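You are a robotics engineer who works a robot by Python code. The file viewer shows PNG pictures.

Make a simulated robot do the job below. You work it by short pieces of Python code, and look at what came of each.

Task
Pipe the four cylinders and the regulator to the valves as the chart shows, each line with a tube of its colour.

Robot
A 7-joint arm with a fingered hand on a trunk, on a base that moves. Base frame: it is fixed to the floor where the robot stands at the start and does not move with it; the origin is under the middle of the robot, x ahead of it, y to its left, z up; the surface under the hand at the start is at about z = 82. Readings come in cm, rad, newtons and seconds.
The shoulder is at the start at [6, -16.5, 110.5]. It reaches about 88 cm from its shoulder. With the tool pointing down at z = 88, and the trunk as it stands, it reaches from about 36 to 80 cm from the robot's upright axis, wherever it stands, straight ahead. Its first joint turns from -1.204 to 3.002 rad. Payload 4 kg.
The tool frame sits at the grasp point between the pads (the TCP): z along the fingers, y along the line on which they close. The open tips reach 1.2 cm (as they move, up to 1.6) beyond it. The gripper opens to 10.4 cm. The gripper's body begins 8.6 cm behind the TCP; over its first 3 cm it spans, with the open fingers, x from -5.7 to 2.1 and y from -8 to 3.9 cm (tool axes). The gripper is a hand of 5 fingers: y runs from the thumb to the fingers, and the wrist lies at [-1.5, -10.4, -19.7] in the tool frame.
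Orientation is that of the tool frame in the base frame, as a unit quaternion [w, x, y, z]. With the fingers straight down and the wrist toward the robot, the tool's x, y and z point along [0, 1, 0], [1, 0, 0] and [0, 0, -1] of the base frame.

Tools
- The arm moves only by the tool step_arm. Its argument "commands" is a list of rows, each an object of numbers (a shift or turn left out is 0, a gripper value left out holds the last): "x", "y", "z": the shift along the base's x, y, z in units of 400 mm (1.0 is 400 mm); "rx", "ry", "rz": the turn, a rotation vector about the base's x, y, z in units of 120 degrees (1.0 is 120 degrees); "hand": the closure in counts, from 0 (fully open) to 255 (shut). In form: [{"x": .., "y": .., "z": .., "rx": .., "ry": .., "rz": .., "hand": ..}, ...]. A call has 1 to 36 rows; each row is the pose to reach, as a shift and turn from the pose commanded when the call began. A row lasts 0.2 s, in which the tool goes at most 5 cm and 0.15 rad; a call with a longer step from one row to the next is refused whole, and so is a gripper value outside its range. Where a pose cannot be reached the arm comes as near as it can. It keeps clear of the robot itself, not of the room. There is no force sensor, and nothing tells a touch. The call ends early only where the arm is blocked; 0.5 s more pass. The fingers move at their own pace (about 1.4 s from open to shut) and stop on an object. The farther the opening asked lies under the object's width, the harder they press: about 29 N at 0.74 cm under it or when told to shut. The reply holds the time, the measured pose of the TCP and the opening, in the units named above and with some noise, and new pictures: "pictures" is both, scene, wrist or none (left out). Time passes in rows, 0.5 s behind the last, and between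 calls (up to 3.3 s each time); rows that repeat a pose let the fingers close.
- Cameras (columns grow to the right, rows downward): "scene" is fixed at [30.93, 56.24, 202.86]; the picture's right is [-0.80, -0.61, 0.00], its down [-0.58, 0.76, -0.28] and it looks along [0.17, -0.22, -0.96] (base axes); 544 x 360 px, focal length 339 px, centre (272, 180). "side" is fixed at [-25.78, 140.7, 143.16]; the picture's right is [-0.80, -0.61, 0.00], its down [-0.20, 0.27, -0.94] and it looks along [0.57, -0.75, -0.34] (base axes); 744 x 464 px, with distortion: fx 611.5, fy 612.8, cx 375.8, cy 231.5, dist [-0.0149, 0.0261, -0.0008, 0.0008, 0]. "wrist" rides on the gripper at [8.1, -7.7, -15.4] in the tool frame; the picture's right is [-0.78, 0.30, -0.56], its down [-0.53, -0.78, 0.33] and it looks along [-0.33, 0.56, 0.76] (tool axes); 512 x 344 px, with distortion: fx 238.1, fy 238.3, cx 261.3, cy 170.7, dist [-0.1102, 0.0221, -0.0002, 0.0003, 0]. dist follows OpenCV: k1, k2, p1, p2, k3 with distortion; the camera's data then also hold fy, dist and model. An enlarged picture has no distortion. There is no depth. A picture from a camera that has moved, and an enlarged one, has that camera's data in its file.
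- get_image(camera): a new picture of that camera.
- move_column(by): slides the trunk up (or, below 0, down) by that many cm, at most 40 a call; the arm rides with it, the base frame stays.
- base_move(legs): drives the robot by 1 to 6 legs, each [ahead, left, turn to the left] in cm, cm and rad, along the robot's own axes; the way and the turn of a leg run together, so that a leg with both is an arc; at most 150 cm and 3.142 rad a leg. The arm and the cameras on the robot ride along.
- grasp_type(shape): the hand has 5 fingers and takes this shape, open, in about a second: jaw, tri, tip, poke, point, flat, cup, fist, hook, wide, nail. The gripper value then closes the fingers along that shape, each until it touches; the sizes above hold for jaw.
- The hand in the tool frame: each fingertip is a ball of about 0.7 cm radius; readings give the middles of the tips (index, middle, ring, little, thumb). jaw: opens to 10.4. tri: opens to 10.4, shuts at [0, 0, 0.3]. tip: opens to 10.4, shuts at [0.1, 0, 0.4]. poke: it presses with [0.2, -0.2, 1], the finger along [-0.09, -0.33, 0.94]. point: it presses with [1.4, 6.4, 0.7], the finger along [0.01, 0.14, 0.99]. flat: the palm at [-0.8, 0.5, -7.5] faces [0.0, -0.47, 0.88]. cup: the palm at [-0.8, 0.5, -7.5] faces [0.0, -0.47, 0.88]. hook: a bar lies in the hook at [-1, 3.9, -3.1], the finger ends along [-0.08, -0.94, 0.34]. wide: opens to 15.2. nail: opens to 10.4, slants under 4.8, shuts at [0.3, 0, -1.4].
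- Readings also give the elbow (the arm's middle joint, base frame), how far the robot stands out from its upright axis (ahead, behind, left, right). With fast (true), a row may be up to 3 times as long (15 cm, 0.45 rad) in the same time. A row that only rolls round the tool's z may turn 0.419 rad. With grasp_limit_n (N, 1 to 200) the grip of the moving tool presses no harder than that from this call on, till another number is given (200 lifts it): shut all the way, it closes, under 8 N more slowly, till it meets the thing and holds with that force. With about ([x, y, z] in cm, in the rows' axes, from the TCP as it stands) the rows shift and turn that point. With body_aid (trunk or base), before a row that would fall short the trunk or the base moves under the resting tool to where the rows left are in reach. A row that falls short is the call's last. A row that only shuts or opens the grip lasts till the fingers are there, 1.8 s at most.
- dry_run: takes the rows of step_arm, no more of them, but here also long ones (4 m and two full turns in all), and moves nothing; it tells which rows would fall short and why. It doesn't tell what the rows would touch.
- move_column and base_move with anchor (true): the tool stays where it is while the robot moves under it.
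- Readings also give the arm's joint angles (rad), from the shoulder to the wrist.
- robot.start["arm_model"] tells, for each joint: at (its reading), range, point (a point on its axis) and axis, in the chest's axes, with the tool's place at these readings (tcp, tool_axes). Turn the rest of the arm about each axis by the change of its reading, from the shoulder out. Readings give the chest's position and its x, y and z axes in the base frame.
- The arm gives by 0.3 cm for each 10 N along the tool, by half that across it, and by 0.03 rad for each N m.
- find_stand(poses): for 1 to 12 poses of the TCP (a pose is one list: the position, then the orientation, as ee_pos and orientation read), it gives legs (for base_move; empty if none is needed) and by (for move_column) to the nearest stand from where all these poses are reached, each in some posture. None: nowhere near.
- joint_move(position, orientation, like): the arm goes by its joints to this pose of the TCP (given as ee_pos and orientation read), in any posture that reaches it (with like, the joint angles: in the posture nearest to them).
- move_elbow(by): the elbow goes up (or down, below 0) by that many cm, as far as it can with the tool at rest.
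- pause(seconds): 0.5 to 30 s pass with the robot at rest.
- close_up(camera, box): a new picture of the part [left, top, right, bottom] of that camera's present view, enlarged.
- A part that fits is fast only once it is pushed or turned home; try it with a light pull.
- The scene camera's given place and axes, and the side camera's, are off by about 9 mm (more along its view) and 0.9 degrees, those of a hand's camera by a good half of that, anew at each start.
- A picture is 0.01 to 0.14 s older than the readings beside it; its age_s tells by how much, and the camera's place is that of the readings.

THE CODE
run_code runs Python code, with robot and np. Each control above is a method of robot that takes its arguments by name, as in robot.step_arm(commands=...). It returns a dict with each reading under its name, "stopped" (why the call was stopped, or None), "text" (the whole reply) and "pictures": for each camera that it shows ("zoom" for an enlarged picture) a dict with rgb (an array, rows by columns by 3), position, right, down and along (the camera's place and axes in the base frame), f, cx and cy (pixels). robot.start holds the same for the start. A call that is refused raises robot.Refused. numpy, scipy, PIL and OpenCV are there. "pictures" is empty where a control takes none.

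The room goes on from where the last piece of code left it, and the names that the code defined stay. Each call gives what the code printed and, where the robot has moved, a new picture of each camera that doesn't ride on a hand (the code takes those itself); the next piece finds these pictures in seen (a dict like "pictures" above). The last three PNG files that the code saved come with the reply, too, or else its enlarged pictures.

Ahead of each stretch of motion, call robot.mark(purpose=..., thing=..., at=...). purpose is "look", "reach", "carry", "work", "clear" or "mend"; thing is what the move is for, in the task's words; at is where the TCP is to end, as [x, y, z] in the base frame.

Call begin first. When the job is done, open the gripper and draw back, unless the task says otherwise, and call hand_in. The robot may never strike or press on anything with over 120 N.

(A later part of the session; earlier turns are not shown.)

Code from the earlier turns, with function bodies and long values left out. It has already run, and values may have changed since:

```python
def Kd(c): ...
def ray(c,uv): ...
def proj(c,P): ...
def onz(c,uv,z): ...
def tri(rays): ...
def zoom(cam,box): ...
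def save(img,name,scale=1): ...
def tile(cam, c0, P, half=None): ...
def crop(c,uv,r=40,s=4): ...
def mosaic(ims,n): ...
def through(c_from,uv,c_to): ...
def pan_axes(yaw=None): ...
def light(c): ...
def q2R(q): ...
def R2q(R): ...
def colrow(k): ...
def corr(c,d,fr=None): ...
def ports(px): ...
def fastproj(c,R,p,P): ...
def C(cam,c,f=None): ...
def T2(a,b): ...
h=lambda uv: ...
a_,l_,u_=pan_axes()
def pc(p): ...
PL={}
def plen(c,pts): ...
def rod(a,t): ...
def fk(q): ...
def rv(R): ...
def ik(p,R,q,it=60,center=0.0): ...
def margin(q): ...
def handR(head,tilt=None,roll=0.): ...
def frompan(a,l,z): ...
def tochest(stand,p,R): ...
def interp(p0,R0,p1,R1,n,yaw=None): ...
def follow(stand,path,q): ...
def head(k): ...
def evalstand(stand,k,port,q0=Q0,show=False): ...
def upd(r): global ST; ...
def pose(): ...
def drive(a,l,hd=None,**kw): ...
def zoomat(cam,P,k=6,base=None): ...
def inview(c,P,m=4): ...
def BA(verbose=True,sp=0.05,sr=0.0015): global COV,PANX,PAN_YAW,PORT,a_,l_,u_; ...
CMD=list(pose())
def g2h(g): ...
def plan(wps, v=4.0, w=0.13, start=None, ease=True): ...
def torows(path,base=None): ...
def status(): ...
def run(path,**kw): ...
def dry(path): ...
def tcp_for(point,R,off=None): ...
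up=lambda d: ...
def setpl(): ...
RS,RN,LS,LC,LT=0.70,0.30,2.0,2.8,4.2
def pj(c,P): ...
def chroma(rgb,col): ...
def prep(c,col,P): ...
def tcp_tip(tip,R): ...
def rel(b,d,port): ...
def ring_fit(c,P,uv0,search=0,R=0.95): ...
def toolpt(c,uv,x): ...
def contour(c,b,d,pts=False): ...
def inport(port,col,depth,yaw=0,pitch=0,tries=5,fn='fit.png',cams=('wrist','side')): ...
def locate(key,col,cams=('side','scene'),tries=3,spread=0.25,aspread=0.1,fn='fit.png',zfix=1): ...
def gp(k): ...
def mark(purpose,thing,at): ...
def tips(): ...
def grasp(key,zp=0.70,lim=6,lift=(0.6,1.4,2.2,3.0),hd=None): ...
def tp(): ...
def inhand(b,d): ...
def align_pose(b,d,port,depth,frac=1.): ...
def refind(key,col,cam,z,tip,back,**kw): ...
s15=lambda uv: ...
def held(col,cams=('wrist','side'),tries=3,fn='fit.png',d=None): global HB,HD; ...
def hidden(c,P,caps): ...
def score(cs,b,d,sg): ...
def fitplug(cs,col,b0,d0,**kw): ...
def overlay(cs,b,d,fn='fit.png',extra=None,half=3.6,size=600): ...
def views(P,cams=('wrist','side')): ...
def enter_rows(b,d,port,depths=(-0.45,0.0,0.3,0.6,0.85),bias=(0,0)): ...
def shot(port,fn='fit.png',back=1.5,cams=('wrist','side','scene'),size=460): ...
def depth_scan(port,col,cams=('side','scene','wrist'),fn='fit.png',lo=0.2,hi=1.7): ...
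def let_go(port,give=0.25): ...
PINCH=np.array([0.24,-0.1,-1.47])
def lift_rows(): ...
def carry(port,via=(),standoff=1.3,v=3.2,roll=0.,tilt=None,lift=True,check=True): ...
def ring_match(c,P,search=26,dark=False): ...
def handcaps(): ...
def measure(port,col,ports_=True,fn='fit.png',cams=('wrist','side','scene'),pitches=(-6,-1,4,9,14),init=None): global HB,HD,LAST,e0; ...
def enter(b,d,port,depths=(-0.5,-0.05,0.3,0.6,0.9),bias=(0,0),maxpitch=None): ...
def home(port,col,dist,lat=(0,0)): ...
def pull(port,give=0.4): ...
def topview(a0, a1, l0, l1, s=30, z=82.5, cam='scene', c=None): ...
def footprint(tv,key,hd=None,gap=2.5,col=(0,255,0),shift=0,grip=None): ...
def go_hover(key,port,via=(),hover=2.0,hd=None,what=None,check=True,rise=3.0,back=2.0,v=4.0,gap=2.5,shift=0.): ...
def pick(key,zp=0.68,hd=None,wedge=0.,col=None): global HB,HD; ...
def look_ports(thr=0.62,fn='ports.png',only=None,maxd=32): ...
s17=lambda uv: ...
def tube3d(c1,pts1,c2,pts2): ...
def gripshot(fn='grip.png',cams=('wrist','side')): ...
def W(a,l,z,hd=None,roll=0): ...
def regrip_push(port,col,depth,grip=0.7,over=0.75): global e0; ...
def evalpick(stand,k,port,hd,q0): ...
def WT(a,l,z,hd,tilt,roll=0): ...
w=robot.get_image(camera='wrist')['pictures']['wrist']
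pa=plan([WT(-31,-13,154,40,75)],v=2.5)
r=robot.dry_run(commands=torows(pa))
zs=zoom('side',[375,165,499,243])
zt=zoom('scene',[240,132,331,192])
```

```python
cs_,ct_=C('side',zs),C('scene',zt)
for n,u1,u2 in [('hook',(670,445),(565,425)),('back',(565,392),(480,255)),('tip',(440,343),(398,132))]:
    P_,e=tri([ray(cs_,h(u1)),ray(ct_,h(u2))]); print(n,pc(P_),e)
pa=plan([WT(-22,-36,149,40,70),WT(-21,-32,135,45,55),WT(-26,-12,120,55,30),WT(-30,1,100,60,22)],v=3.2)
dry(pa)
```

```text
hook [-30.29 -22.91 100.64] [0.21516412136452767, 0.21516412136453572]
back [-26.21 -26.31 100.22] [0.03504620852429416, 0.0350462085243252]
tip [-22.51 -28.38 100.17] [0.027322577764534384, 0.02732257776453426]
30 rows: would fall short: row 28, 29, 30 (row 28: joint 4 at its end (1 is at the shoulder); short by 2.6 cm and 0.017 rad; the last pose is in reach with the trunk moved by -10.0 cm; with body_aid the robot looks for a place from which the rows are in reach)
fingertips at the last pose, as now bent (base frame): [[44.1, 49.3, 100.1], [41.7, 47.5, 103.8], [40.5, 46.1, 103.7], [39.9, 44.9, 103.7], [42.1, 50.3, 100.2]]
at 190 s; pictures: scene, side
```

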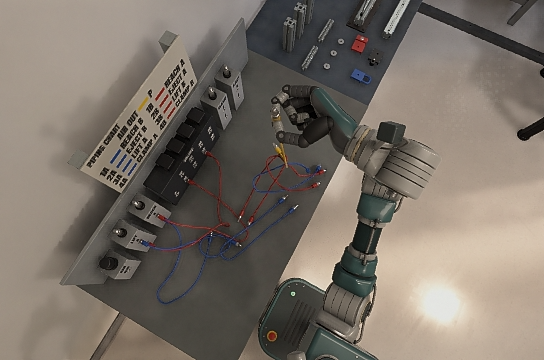

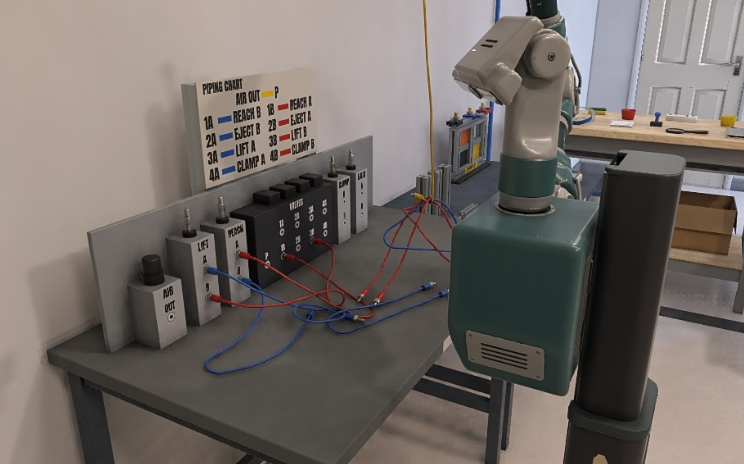

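```python
pa=plan([WT(-22,-42,154,35,75)],v=3.0)
r=robot.dry_run(commands=torows(pa)); print(r['text'])
if 'every row is in reach' in r['text']:
    mark('mend','free the yellow tube from the other tubes',pa[-1][0])
    run(pa,grasp_limit_n=15); tips()
    zs=zoom('side',[300,140,500,300]); save(np.clip(zs['rgb']*1.35,0,255),'zs.png',1.6)
    tv=topview(-48,2,-68,-5,s=16); save(tv[0],'tv.png')
```

```text
would fall short: row 11, 12 (row 11: the arm is stretched; short by 2.6 cm and 0.0 rad; the last pose is in reach with the trunk moved by 15.0 cm; with body_aid the robot looks for a place from which the rows are in reach)
fingertips at the last pose, as now bent (base frame): [[57.9, 7.4, 154.2], [53.4, 5.8, 154.2], [52.4, 5.4, 152.7], [51.8, 5.0, 151.7], [56.4, 9.2, 154.2]]
at 190 s; pictures: scene, side
```

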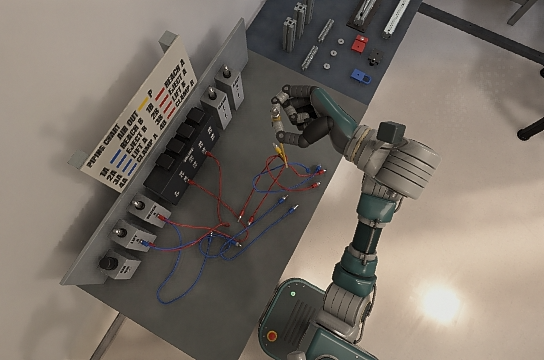

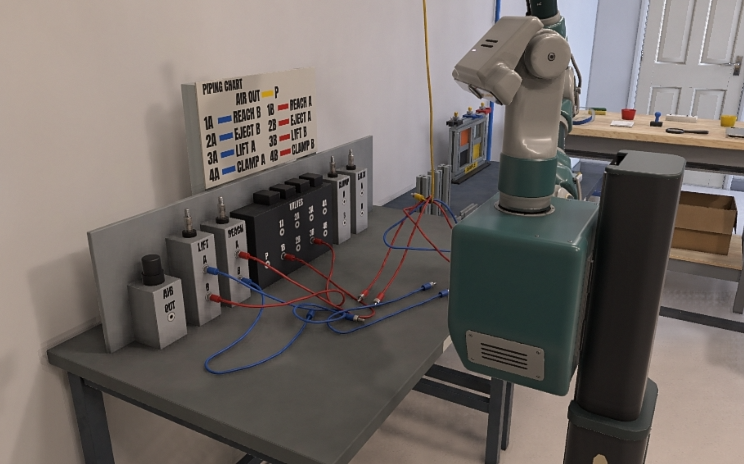

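```python
for tgt in [(-23,-42,153,10,75),(-24,-41,152,0,75),(-25,-39,152,10,75)]:
    pa=plan([WT(*tgt)],v=3.0)
    r=robot.dry_run(commands=torows(pa)); print(tgt,r['text'][:150])
    if 'every row is in reach' in r['text']: break
if 'every row is in reach' in r['text']:
    mark('mend','free the yellow tube from the other tubes',pa[-1][0])
    run(pa,grasp_limit_n=15); tips()
    zs=zoom('side',[300,140,500,300]); save(np.clip(zs['rgb']*1.35,0,255),'zs.png',1.6)
    tv=topview(-48,2,-68,-5,s=16); save(tv[0],'tv.png')
```

```text
(-23, -42, 153, 10, 75) every row is in reach
fingertips at the last pose, as now bent (base frame): [[56.5, 7.1, 153.2], [51.7, 7.4, 153.2], [50.7, 7.6, 151.7], [49.9, 7.4, 
t 193.4 tcp(pan) [-21.52 -41.98 152.48] err [0.11 0.1  0.09] [-0.07 -0.24 -0.09] gap 0.8 idx [ 0.87  0.91 -1.35] th [ 0.17 -1.34 -1.58] q [ 2.64  0.99 -1.39  0.76 -2.26  1.33 -1.71] chest z 109.88
tips [-22.57 -42.92 153.67] [-23.04 -40.68 153.04] dist 2.37
at 194 s; pictures: scene, side, zs.png, tv.png
```

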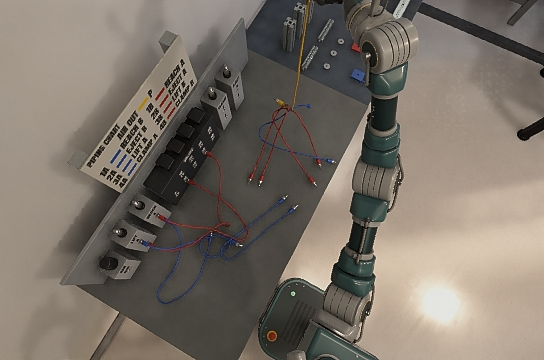

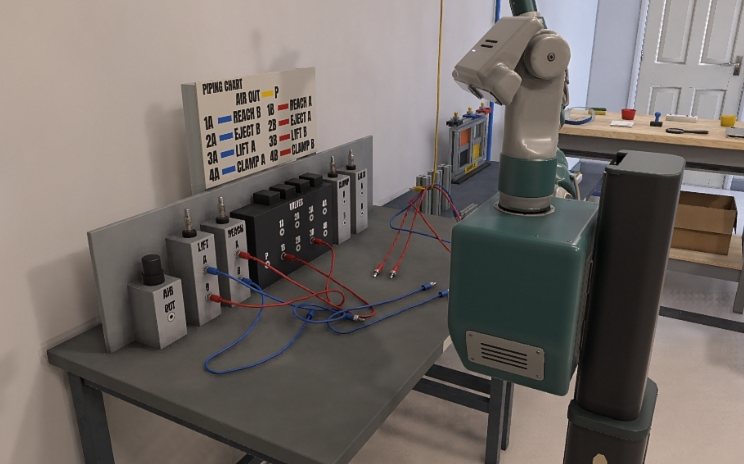

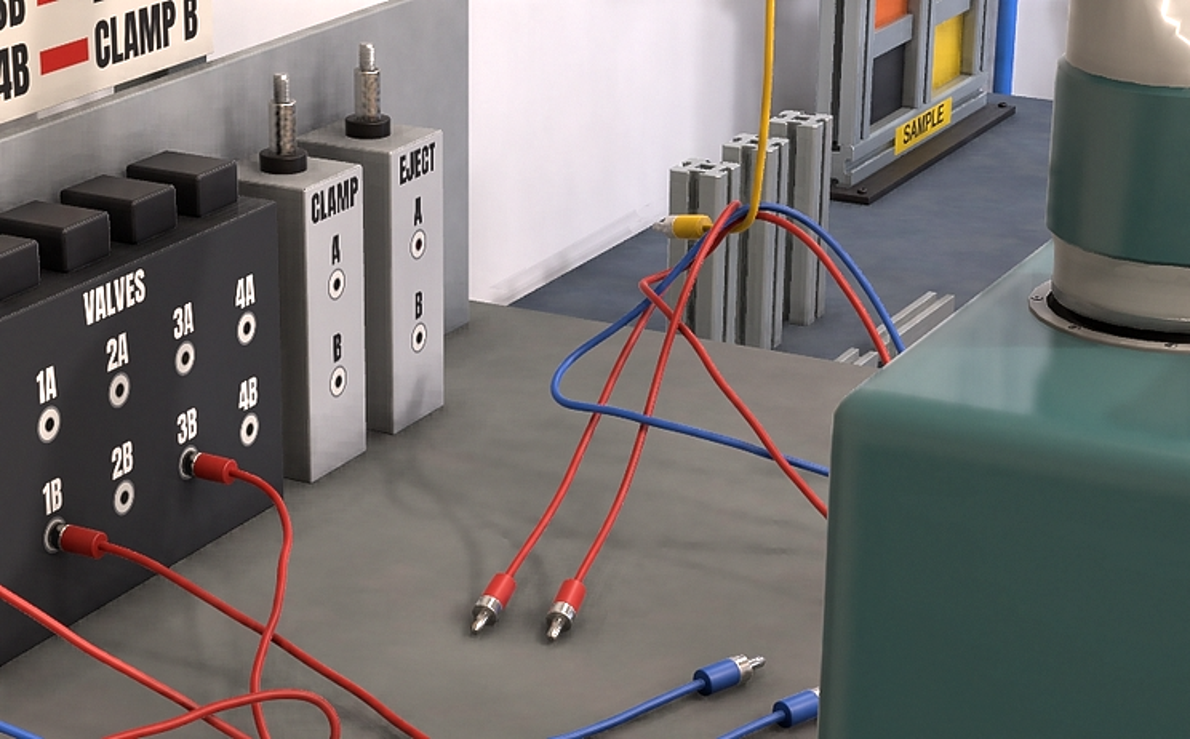

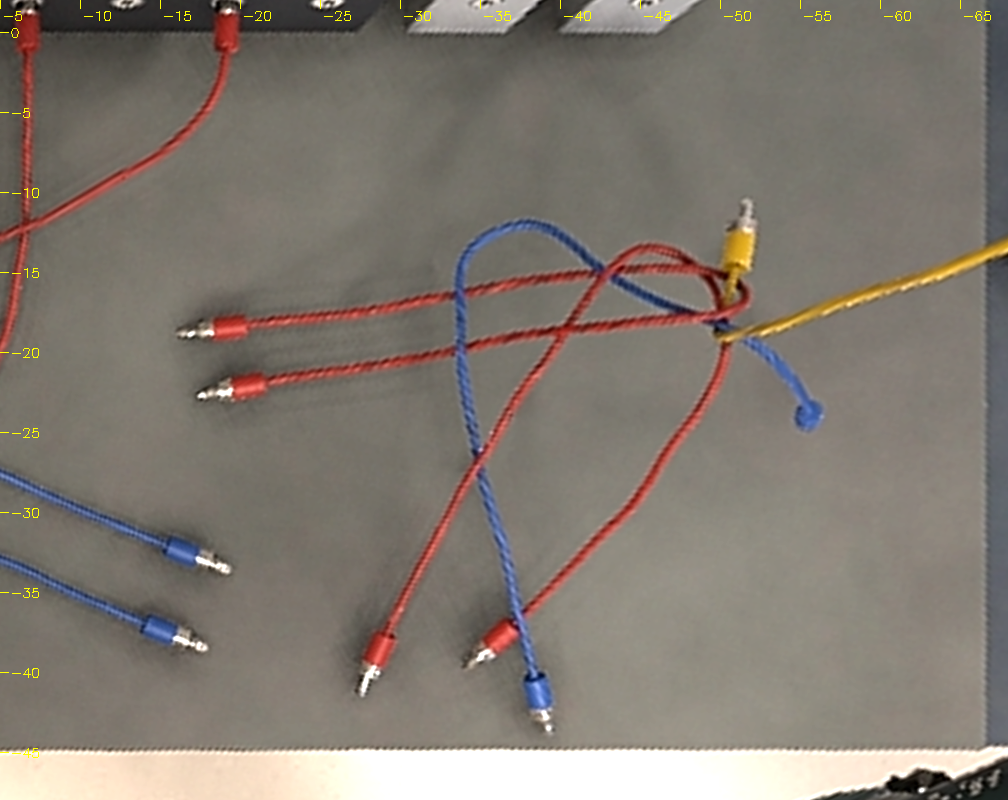

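```python
zs=zoom('side',[375,155,499,233]); save(np.clip(zs['rgb']*1.4,0,255),'zs.png',1.6)
zt=zoom('scene',[243,85,334,145]); save(np.clip(zt['rgb']*1.4,0,255),'zt.png',1.8)
pt,Rt=pose(); zw=zoomat('wrist',pt+Rt@(PINCH+[1,0,0.4]),k=3); save(np.clip(zw['rgb']*1.3,0,255),'w.png',1.8)
print(robot.pause(seconds=0.5)['fingertips']) if False else None
```

```text
at 196 s; pictures: zs.png, zt.png, w.png
```

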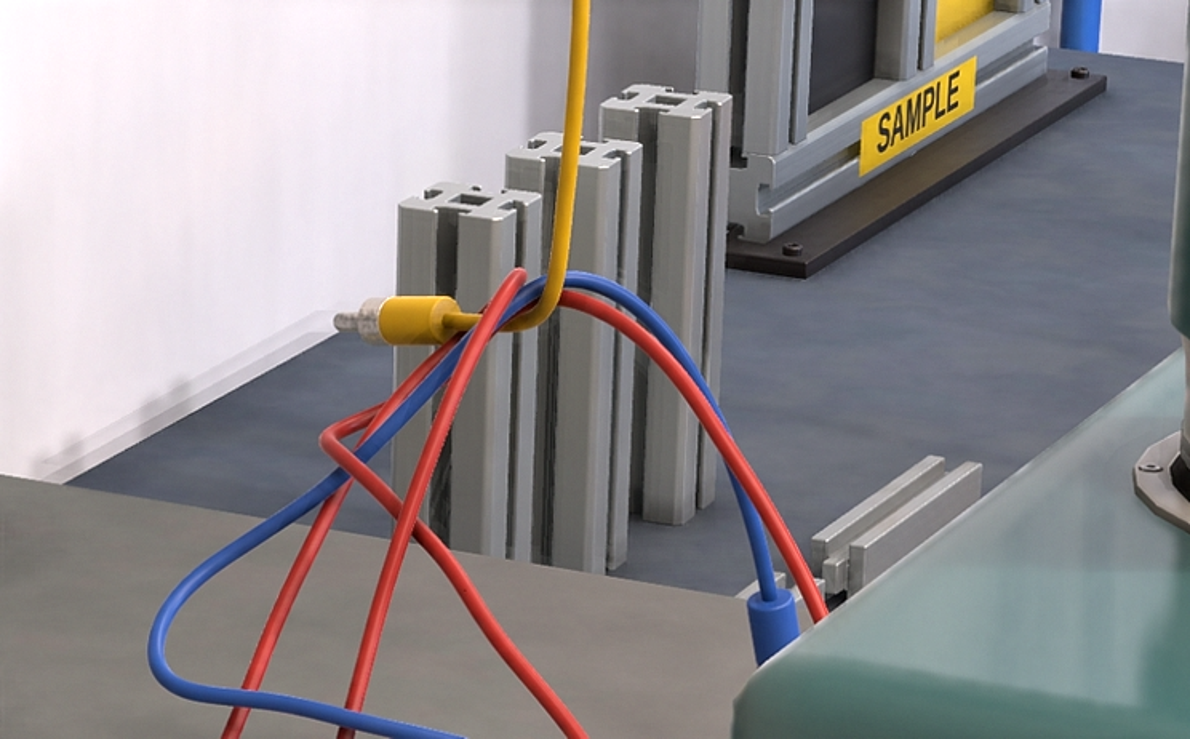

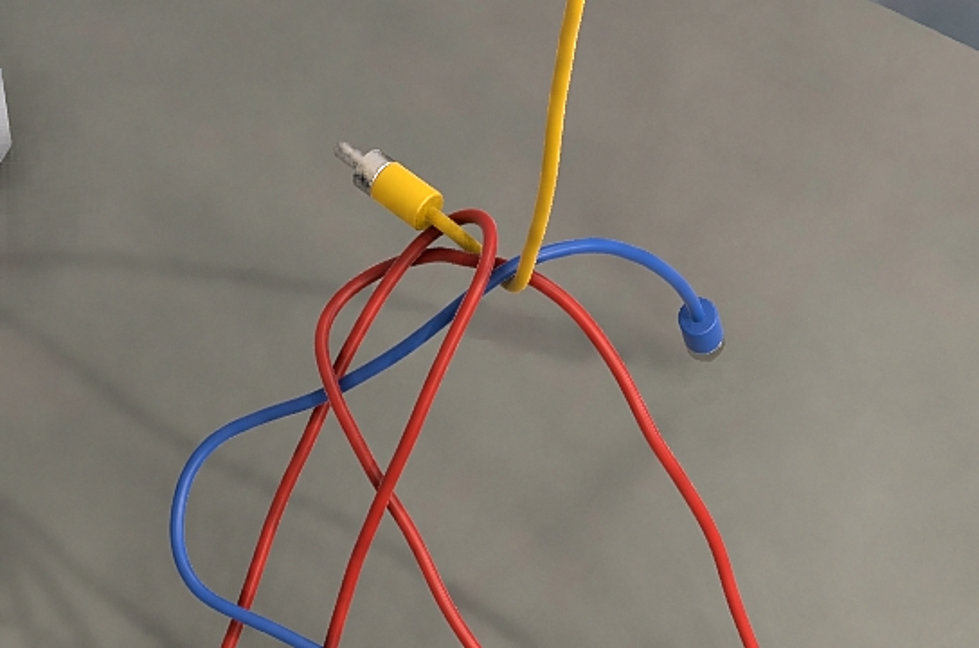

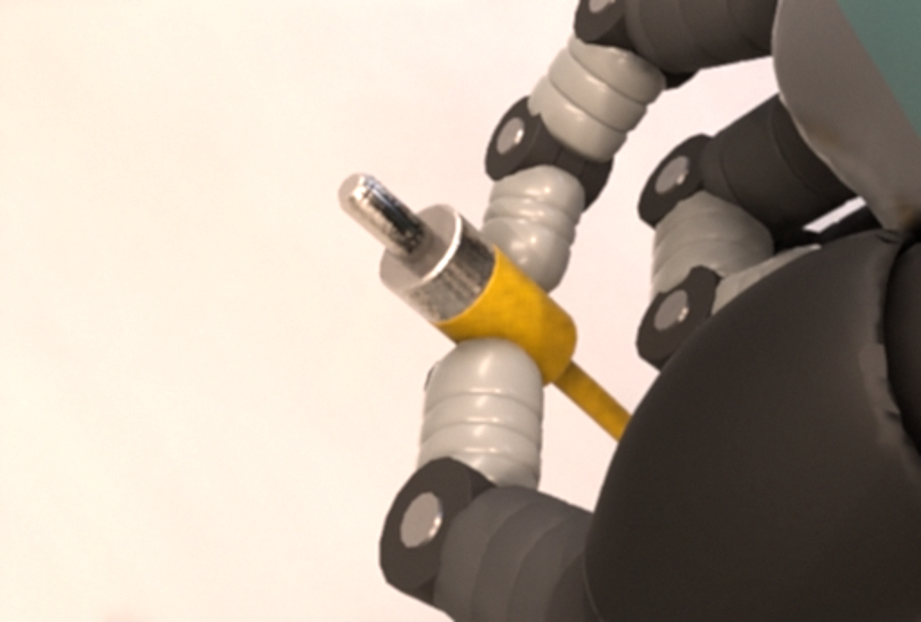

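```python
mark('mend','free the yellow tube from the other tubes',pose()[0]+up(9))
r=upd(robot.move_column(by=9)); CMD[0]=CMD[0]+up(9); status(); tips()
zs=zoom('side',[300,120,530,300]); save(np.clip(zs['rgb']*1.35,0,255),'zs.png',1.6)
tv=topview(-48,2,-68,-5,s=16); save(tv[0],'tv.png')
```

```text
t 197.6 tcp(pan) [-21.32 -41.96 161.22] err [ 0.3   0.15 -0.17] [ 0.14  0.03 -0.19] gap 0.77 idx [ 0.75  0.96 -1.36] th [ 0.66 -1.29 -1.47] q [ 2.66  0.99 -1.43  0.76 -2.24  1.33 -1.71] chest z 118.84
tips [-22.41 -42.95 162.29] [-22.6  -40.71 162.24] dist 2.25
at 198 s; pictures: scene, side, zs.png, tv.png
```

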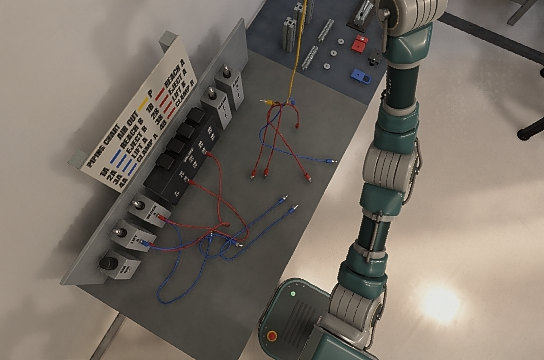

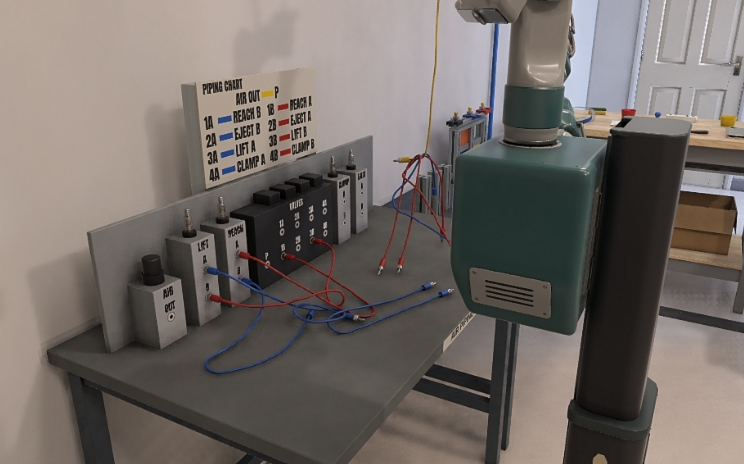

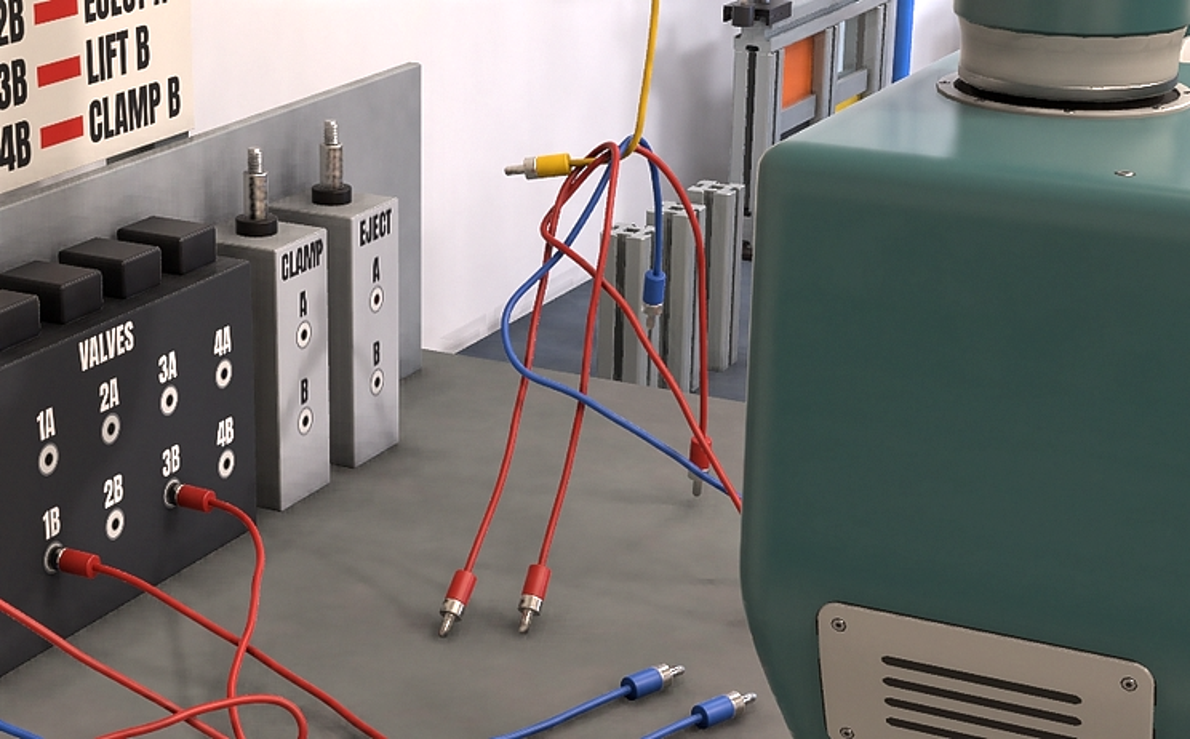

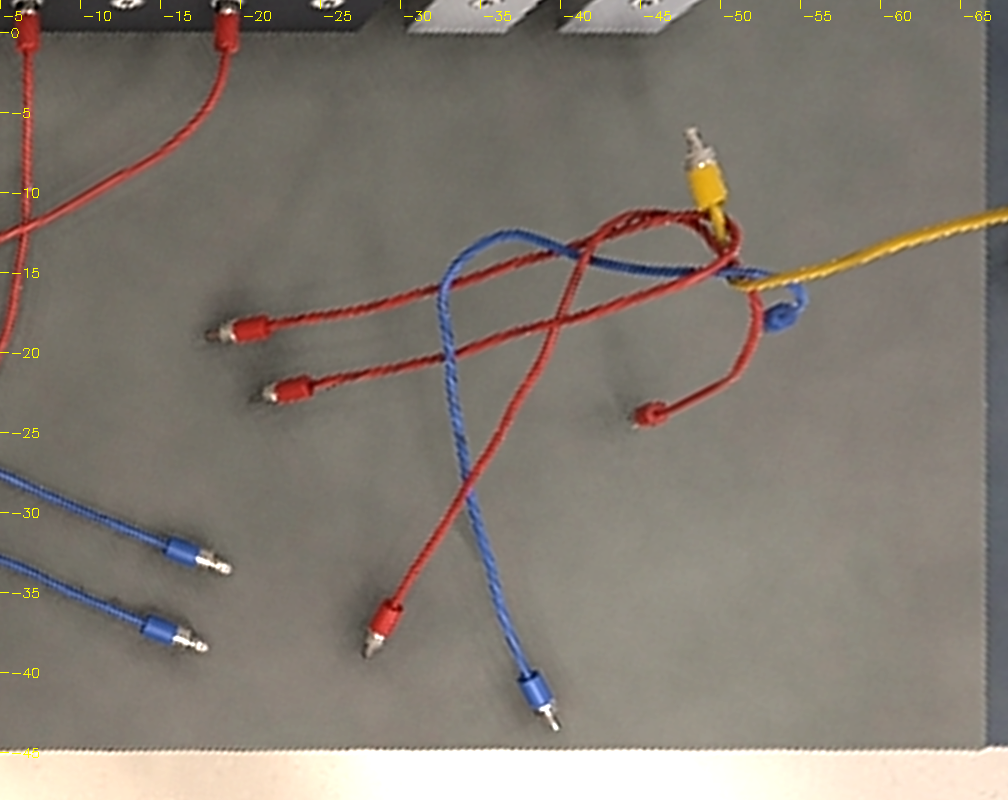

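```python
zs=zoom('side',[360,135,484,213]); save(np.clip(zs['rgb']*1.4,0,255),'zs.png',1.6)
zt=zoom('scene',[240,82,331,142]); save(np.clip(zt['rgb']*1.4,0,255),'zt.png',1.8)
pt,Rt=pose(); zw=zoomat('wrist',pt+Rt@(PINCH+[1,0,0.4]),k=3); save(np.clip(zw['rgb']*1.3,0,255),'w.png',1.8)
```

```text
at 200 s; pictures: zs.png, zt.png, w.png
```

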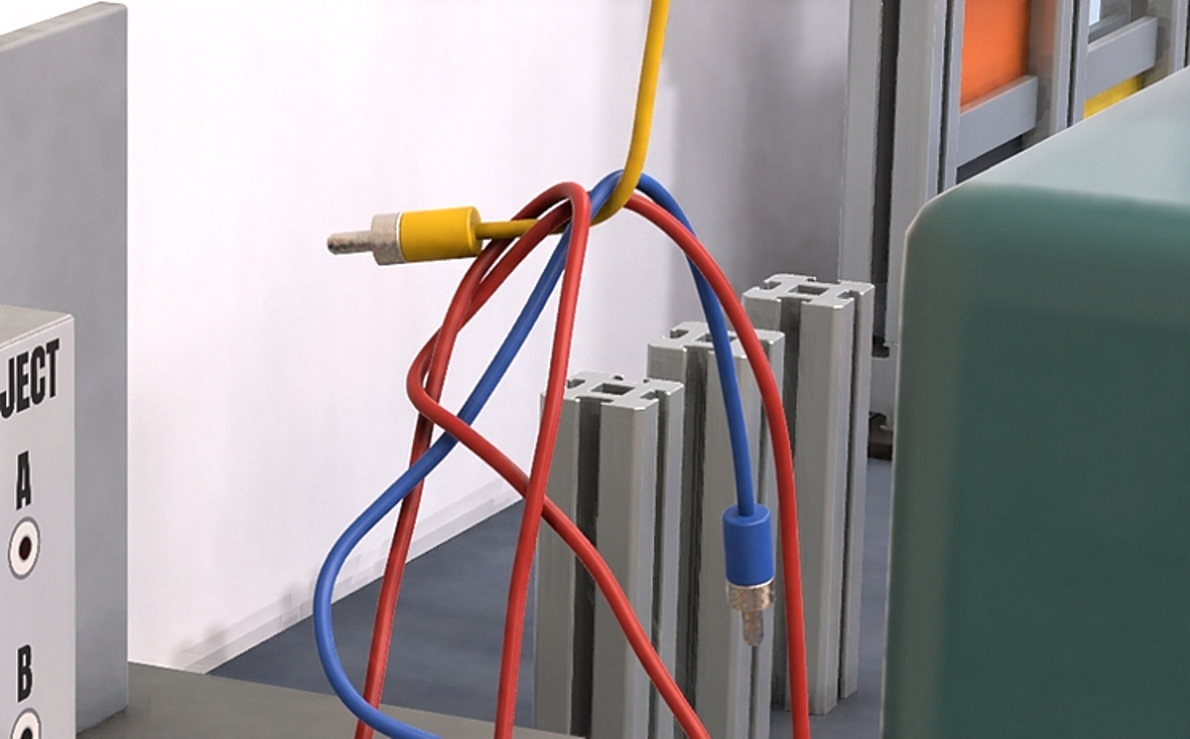

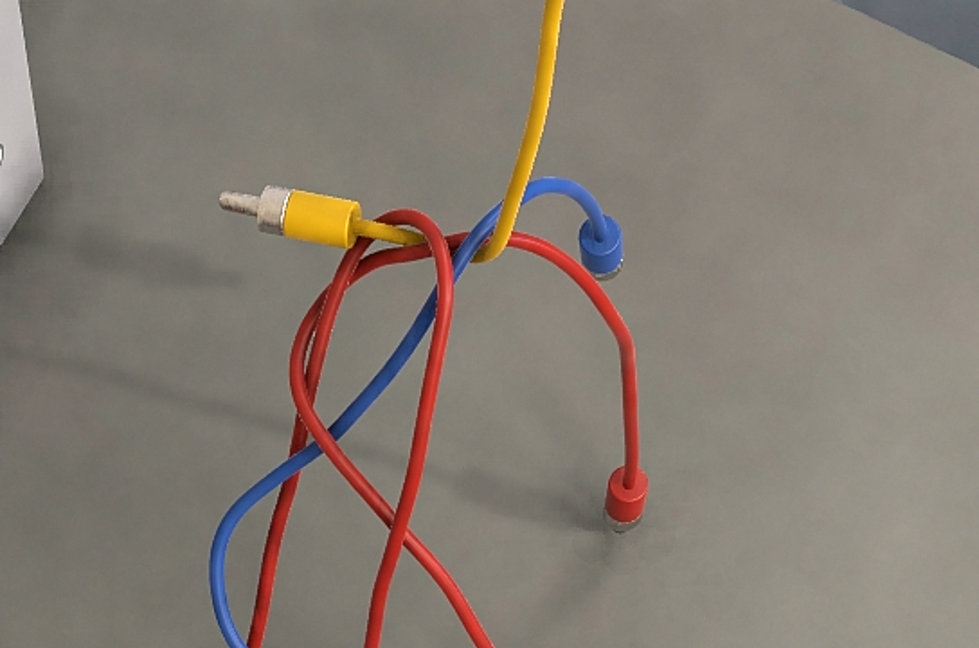

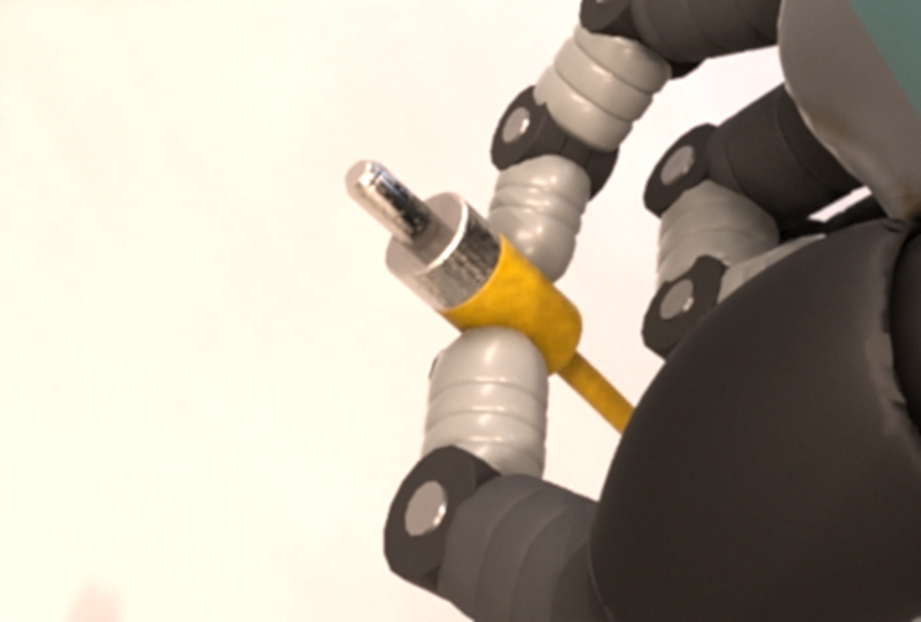

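```python
pa=plan([(CMD[0]+up(5)+5*l_,CMD[1])],v=2.5)
r=robot.dry_run(commands=torows(pa)); print(r['text'][:100])
if 'every row is in reach' in r['text']:
    mark('mend','free the yellow tube from the other tubes',pa[-1][0])
    run(pa,grasp_limit_n=15); tips()
    zs=zoom('side',[300,100,530,300]); save(np.clip(zs['rgb']*1.35,0,255),'zs.png',1.6)
    tv=topview(-48,2,-68,-5,s=16); save(tv[0],'tv.png')
```

```text
every row is in reach
fingertips at the last pose, as now bent (base frame): [[55.9, 12.2, 167.5], [
t 200.9 tcp(pan) [-21.36 -36.98 166.48] err [0.27 0.12 0.09] [ 0.15 -0.06 -0.2 ] gap 0.77 idx [ 0.75  0.96 -1.36] th [ 0.66 -1.29 -1.47] q [ 2.71  0.82 -1.43  0.62 -2.27  1.38 -1.69] chest z 118.72
tips [-22.45 -37.97 167.55] [-22.64 -35.73 167.5 ] dist 2.25
at 202 s; pictures: scene, side, zs.png, tv.png
```

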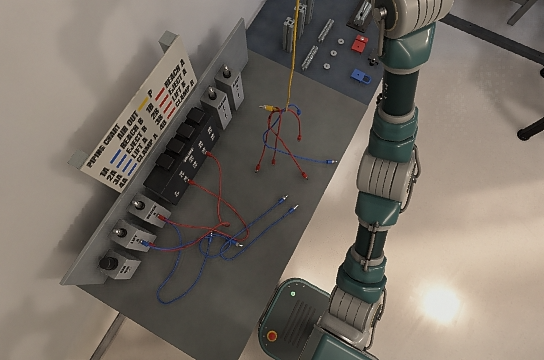

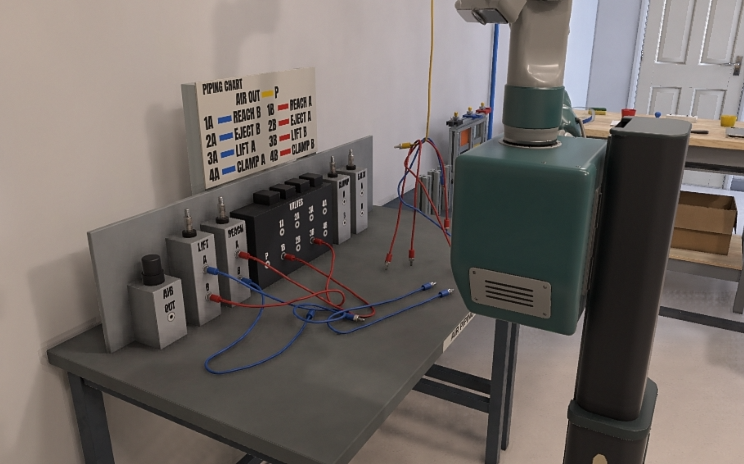

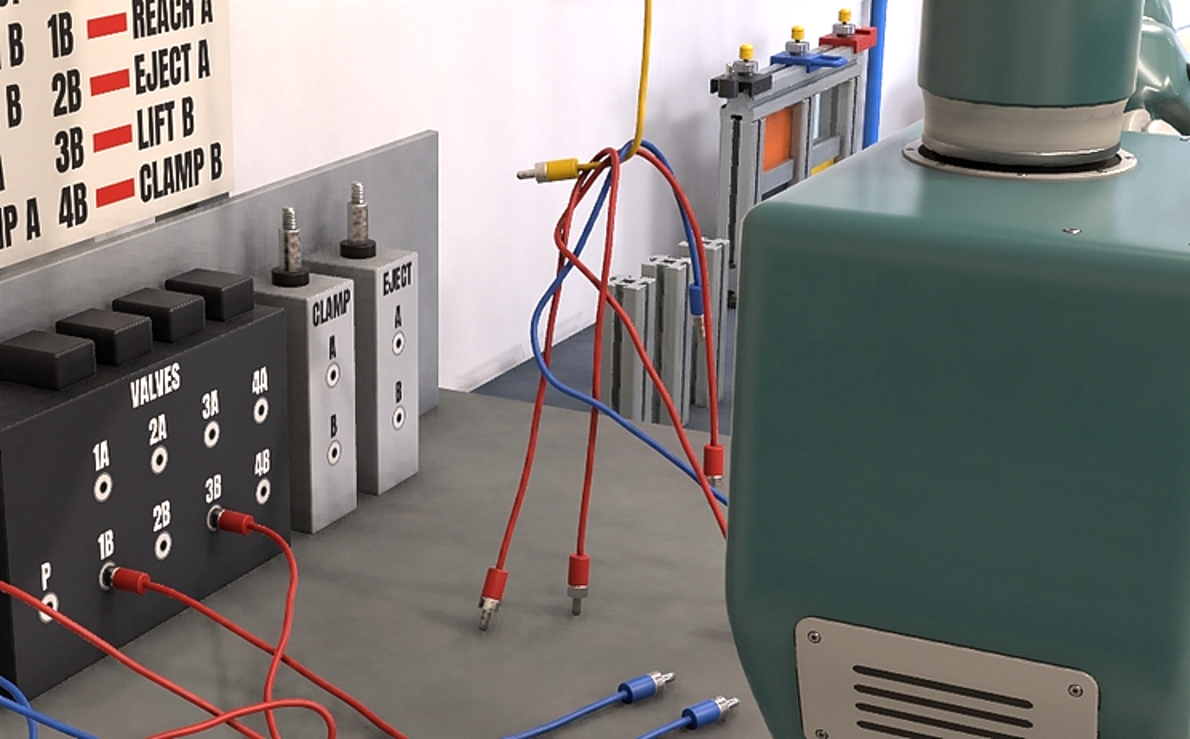

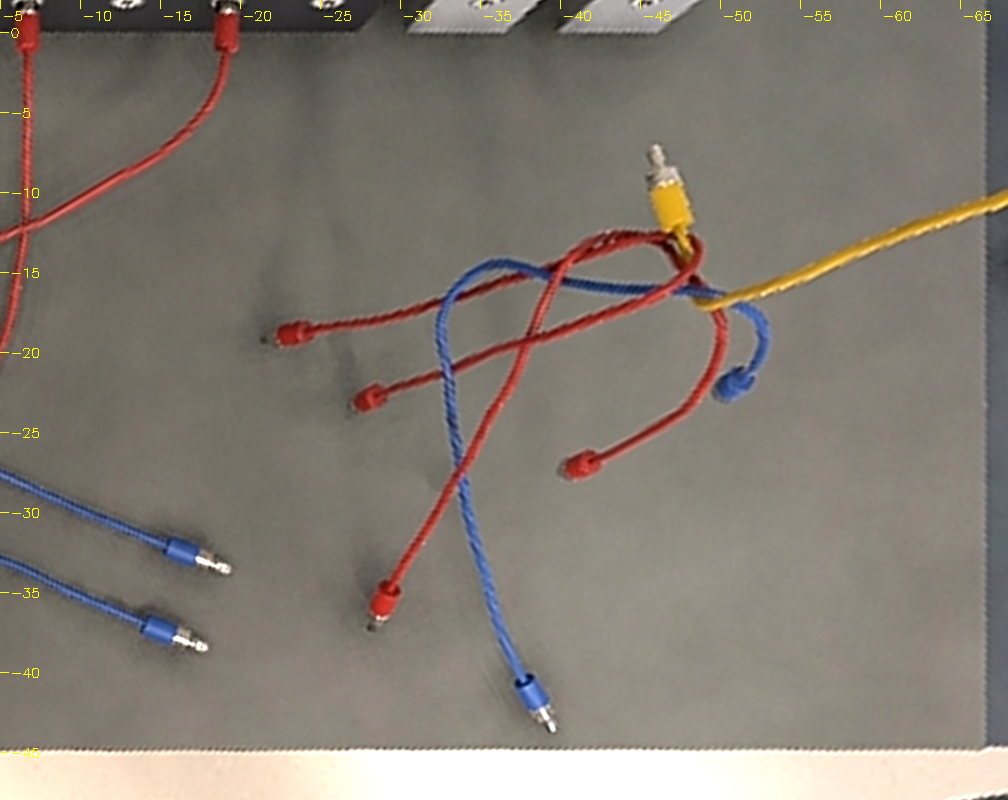

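```python
q0=np.array([1.815,0.916,-2.08,1.372,-1.967,1.227,-0.862])
def setp(k,a,l,hd):
    b=frompan(a,l,82.7); d=np.array([np.cos(np.radians(hd)),np.sin(np.radians(hd)),0]); PL[k]=(b+LT*d,b)
def scan(k,port,hd,ls=(10,0,-10,-20,-30,-40),zs=(110,119),hs=(8.3,),a=-68):
    for hh in hs:
        for z in zs:
            print(k,port,'hd',hd,'base hd',hh,'z',z,[(l,evalpick((*frompan(a,l,0)[:2],np.radians(hh),z),k,port,np.radians(hd),q0)[0]) for l in ls])
setp('R2a',-19,-25,110); scan('R2a','CLAMPB',110)
setp('R3a',-34,-32,155); scan('R3a','2B',155,hs=(8.3,30))
setp('B1b',-39,-40,-170); scan('B1b','EJECTB',-170); scan('B1b','EJECTB',190,hs=(8.3,40))
setp('Y2',-14,-61,20); scan('Y2','EJECTB',20)
```

```text
R2a CLAMPB hd 110 base hd 8.3 z 110 [(10, None), (0, 0.27), (-10, 0.39), (-20, 0.36), (-30, 0.36), (-40, 0.22)]
R2a CLAMPB hd 110 base hd 8.3 z 119 [(10, None), (0, 0.24), (-10, 0.18), (-20, 0.13), (-30, 0.14), (-40, 0.18)]
R3a 2B hd 155 base hd 8.3 z 110 [(10, None), (0, None), (-10, None), (-20, None), (-30, None), (-40, None)]
R3a 2B hd 155 base hd 8.3 z 119 [(10, None), (0, None), (-10, None), (-20, None), (-30, None), (-40, None)]
R3a 2B hd 155 base hd 30 z 110 [(10, 0.3), (0, 0.2), (-10, 0.09), (-20, None), (-30, 0.03), (-40, None)]
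R3a 2B hd 155 base hd 30 z 119 [(10, 0.07), (0, None), (-10, None), (-20, None), (-30, None), (-40, None)]
B1b EJECTB hd -170 base hd 8.3 z 110 [(10, 0.02), (0, 0.06), (-10, 0.11), (-20, 0.14), (-30, 0.14), (-40, 0.09)]
B1b EJECTB hd -170 base hd 8.3 z 119 [(10, 0.15), (0, 0.17), (-10, 0.19), (-20, 0.2), (-30, 0.19), (-40, 0.13)]
B1b EJECTB hd 190 base hd 8.3 z 110 [(10, None), (0, None), (-10, None), (-20, None), (-30, None), (-40, None)]
B1b EJECTB hd 190 base hd 8.3 z 119 [(10, None), (0, None), (-10, None), (-20, None), (-30, None), (-40, None)]
B1b EJECTB hd 190 base hd 40 z 110 [(10, 0.11), (0, 0.09), (-10, 0.11), (-20, 0.16), (-30, 0.07), (-40, None)]
B1b EJECTB hd 190 base hd 40 z 119 [(10, 0.05), (0, 0.07), (-10, 0.04), (-20, None), (-30, None), (-40, None)]
Y2 EJECTB hd 20 base hd 8.3 z 110 [(10, 0.62), (0, 0.53), (-10, 0.44), (-20, 0.39), (-30, 0.39), (-40, 0.35)]
Y2 EJECTB hd 20 base hd 8.3 z 119 [(10, 0.58), (0, 0.44), (-10, 0.32), (-20, 0.26), (-30, 0.29), (-40, 0.41)]
at 202 s; pictures: none, as the robot has not moved
```

```python
mark('mend','lay the pile of tubes back down',pose()[0])
p_before=pose()[0]
r=drive(-68,-10,anchor=True); CMD[:]=pose(); status(); tips(); print(pose()[0]-p_before)
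tv=topview(-48,2,-68,-5,s=16); save(tv[0],'tv.png')
pa=plan([WT(-19,-49,157,10,72),WT(-14,-57,145,10,66),WT(-15,-59,136,10,58)],v=3.0)
dry(pa)
```

```text
leg [ -0.19 -31.88  -0.01] now [-68.52  -9.66] 8.0
t 208.5 tcp(pan) [-21.39 -36.62 166.54] err [0. 0. 0.] [0. 0. 0.] gap 0.77 idx [ 0.75  0.96 -1.36] th [ 0.66 -1.29 -1.47] q [ 2.67  0.6  -1.42  1.26 -2.26  1.9  -1.02] chest z 118.75
tips [-22.47 -37.61 167.62] [-22.67 -35.37 167.56] dist 2.25
[-0.08  0.35  0.06]
15 rows: every row is in reach
fingertips at the last pose, as now bent (base frame): [[67.0, -8.6, 136.4], [62.3, -8.3, 137.5], [60.8, -8.2, 136.4], [59.8, -8.4, 135.6], [66.5, -6.4, 136.4]]
at 209 s; pictures: scene, side, tv.png
```

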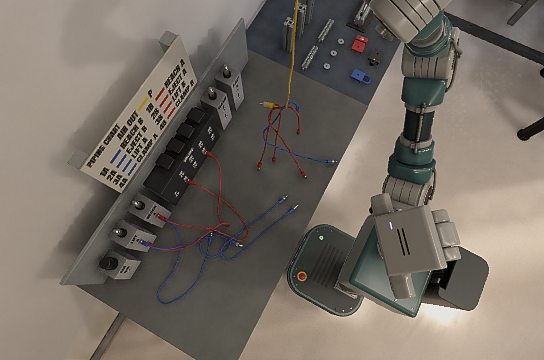

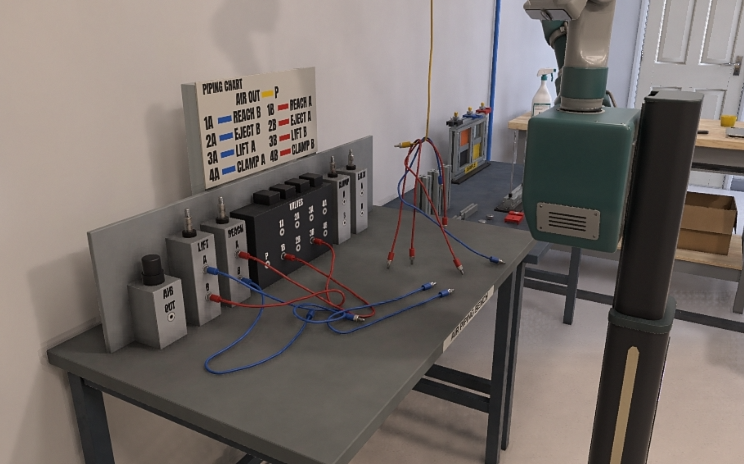

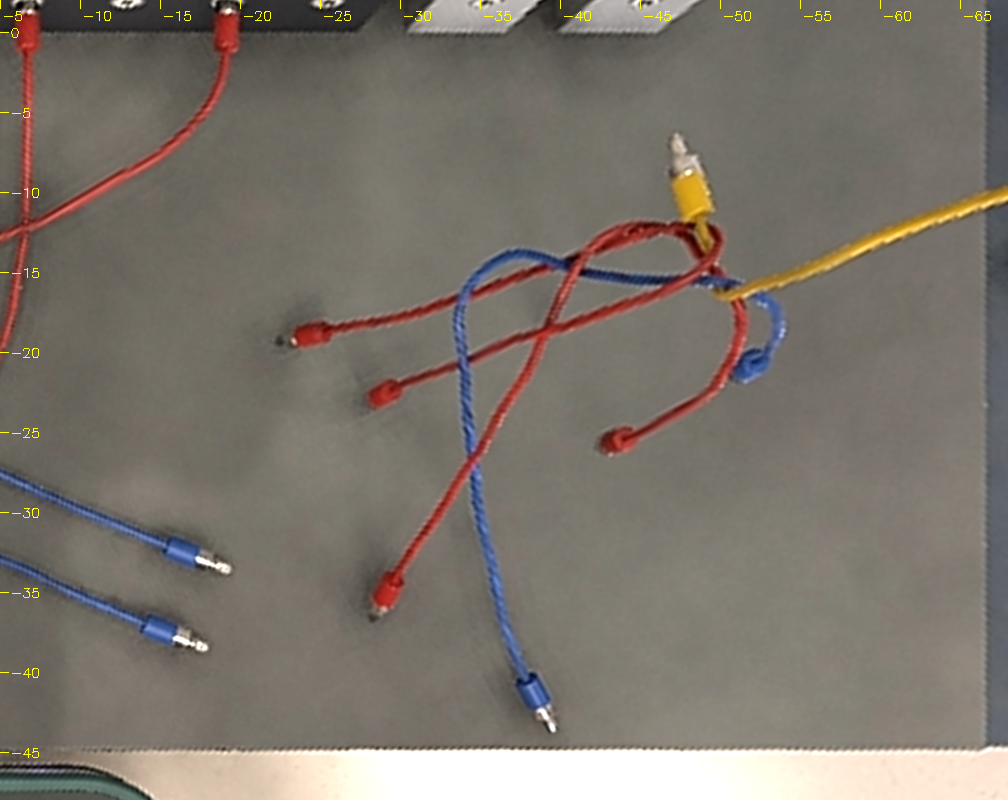

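```python
pa=plan([WT(-16,-49,157,10,72),WT(-11,-57,145,10,66),WT(-13,-59,136,10,58)],v=3.0)
r=robot.dry_run(commands=torows(pa)); print(r['text'][:100])
if 'every row is in reach' in r['text']:
    mark('mend','lay the pile of tubes back down',pa[-1][0])
    run(pa,grasp_limit_n=15); tips()
    zs=zoom('side',[330,170,540,301]); save(np.clip(zs['rgb']*1.35,0,255),'zs.png',1.6)
    tv=topview(-48,2,-68,-5,s=16); save(tv[0],'tv.png')
```

```text
every row is in reach
fingertips at the last pose, as now bent (base frame): [[69.0, -8.3, 136.4], [
t 212.7 tcp(pan) [-11.87 -59.17 135.07] err [ 0.03 -0.1   0.05] [0.17 0.25 0.08] gap 0.81 idx [ 0.4   1.11 -1.38] th [ 0.37 -1.25 -1.52] q [ 2.22  1.3  -1.55  1.68 -2.28  1.52 -1.08] chest z 118.92
tips [-12.79 -60.31 136.14] [-12.99 -57.96 136.2 ] dist 2.36
at 213 s; pictures: scene, side, zs.png, tv.png
```

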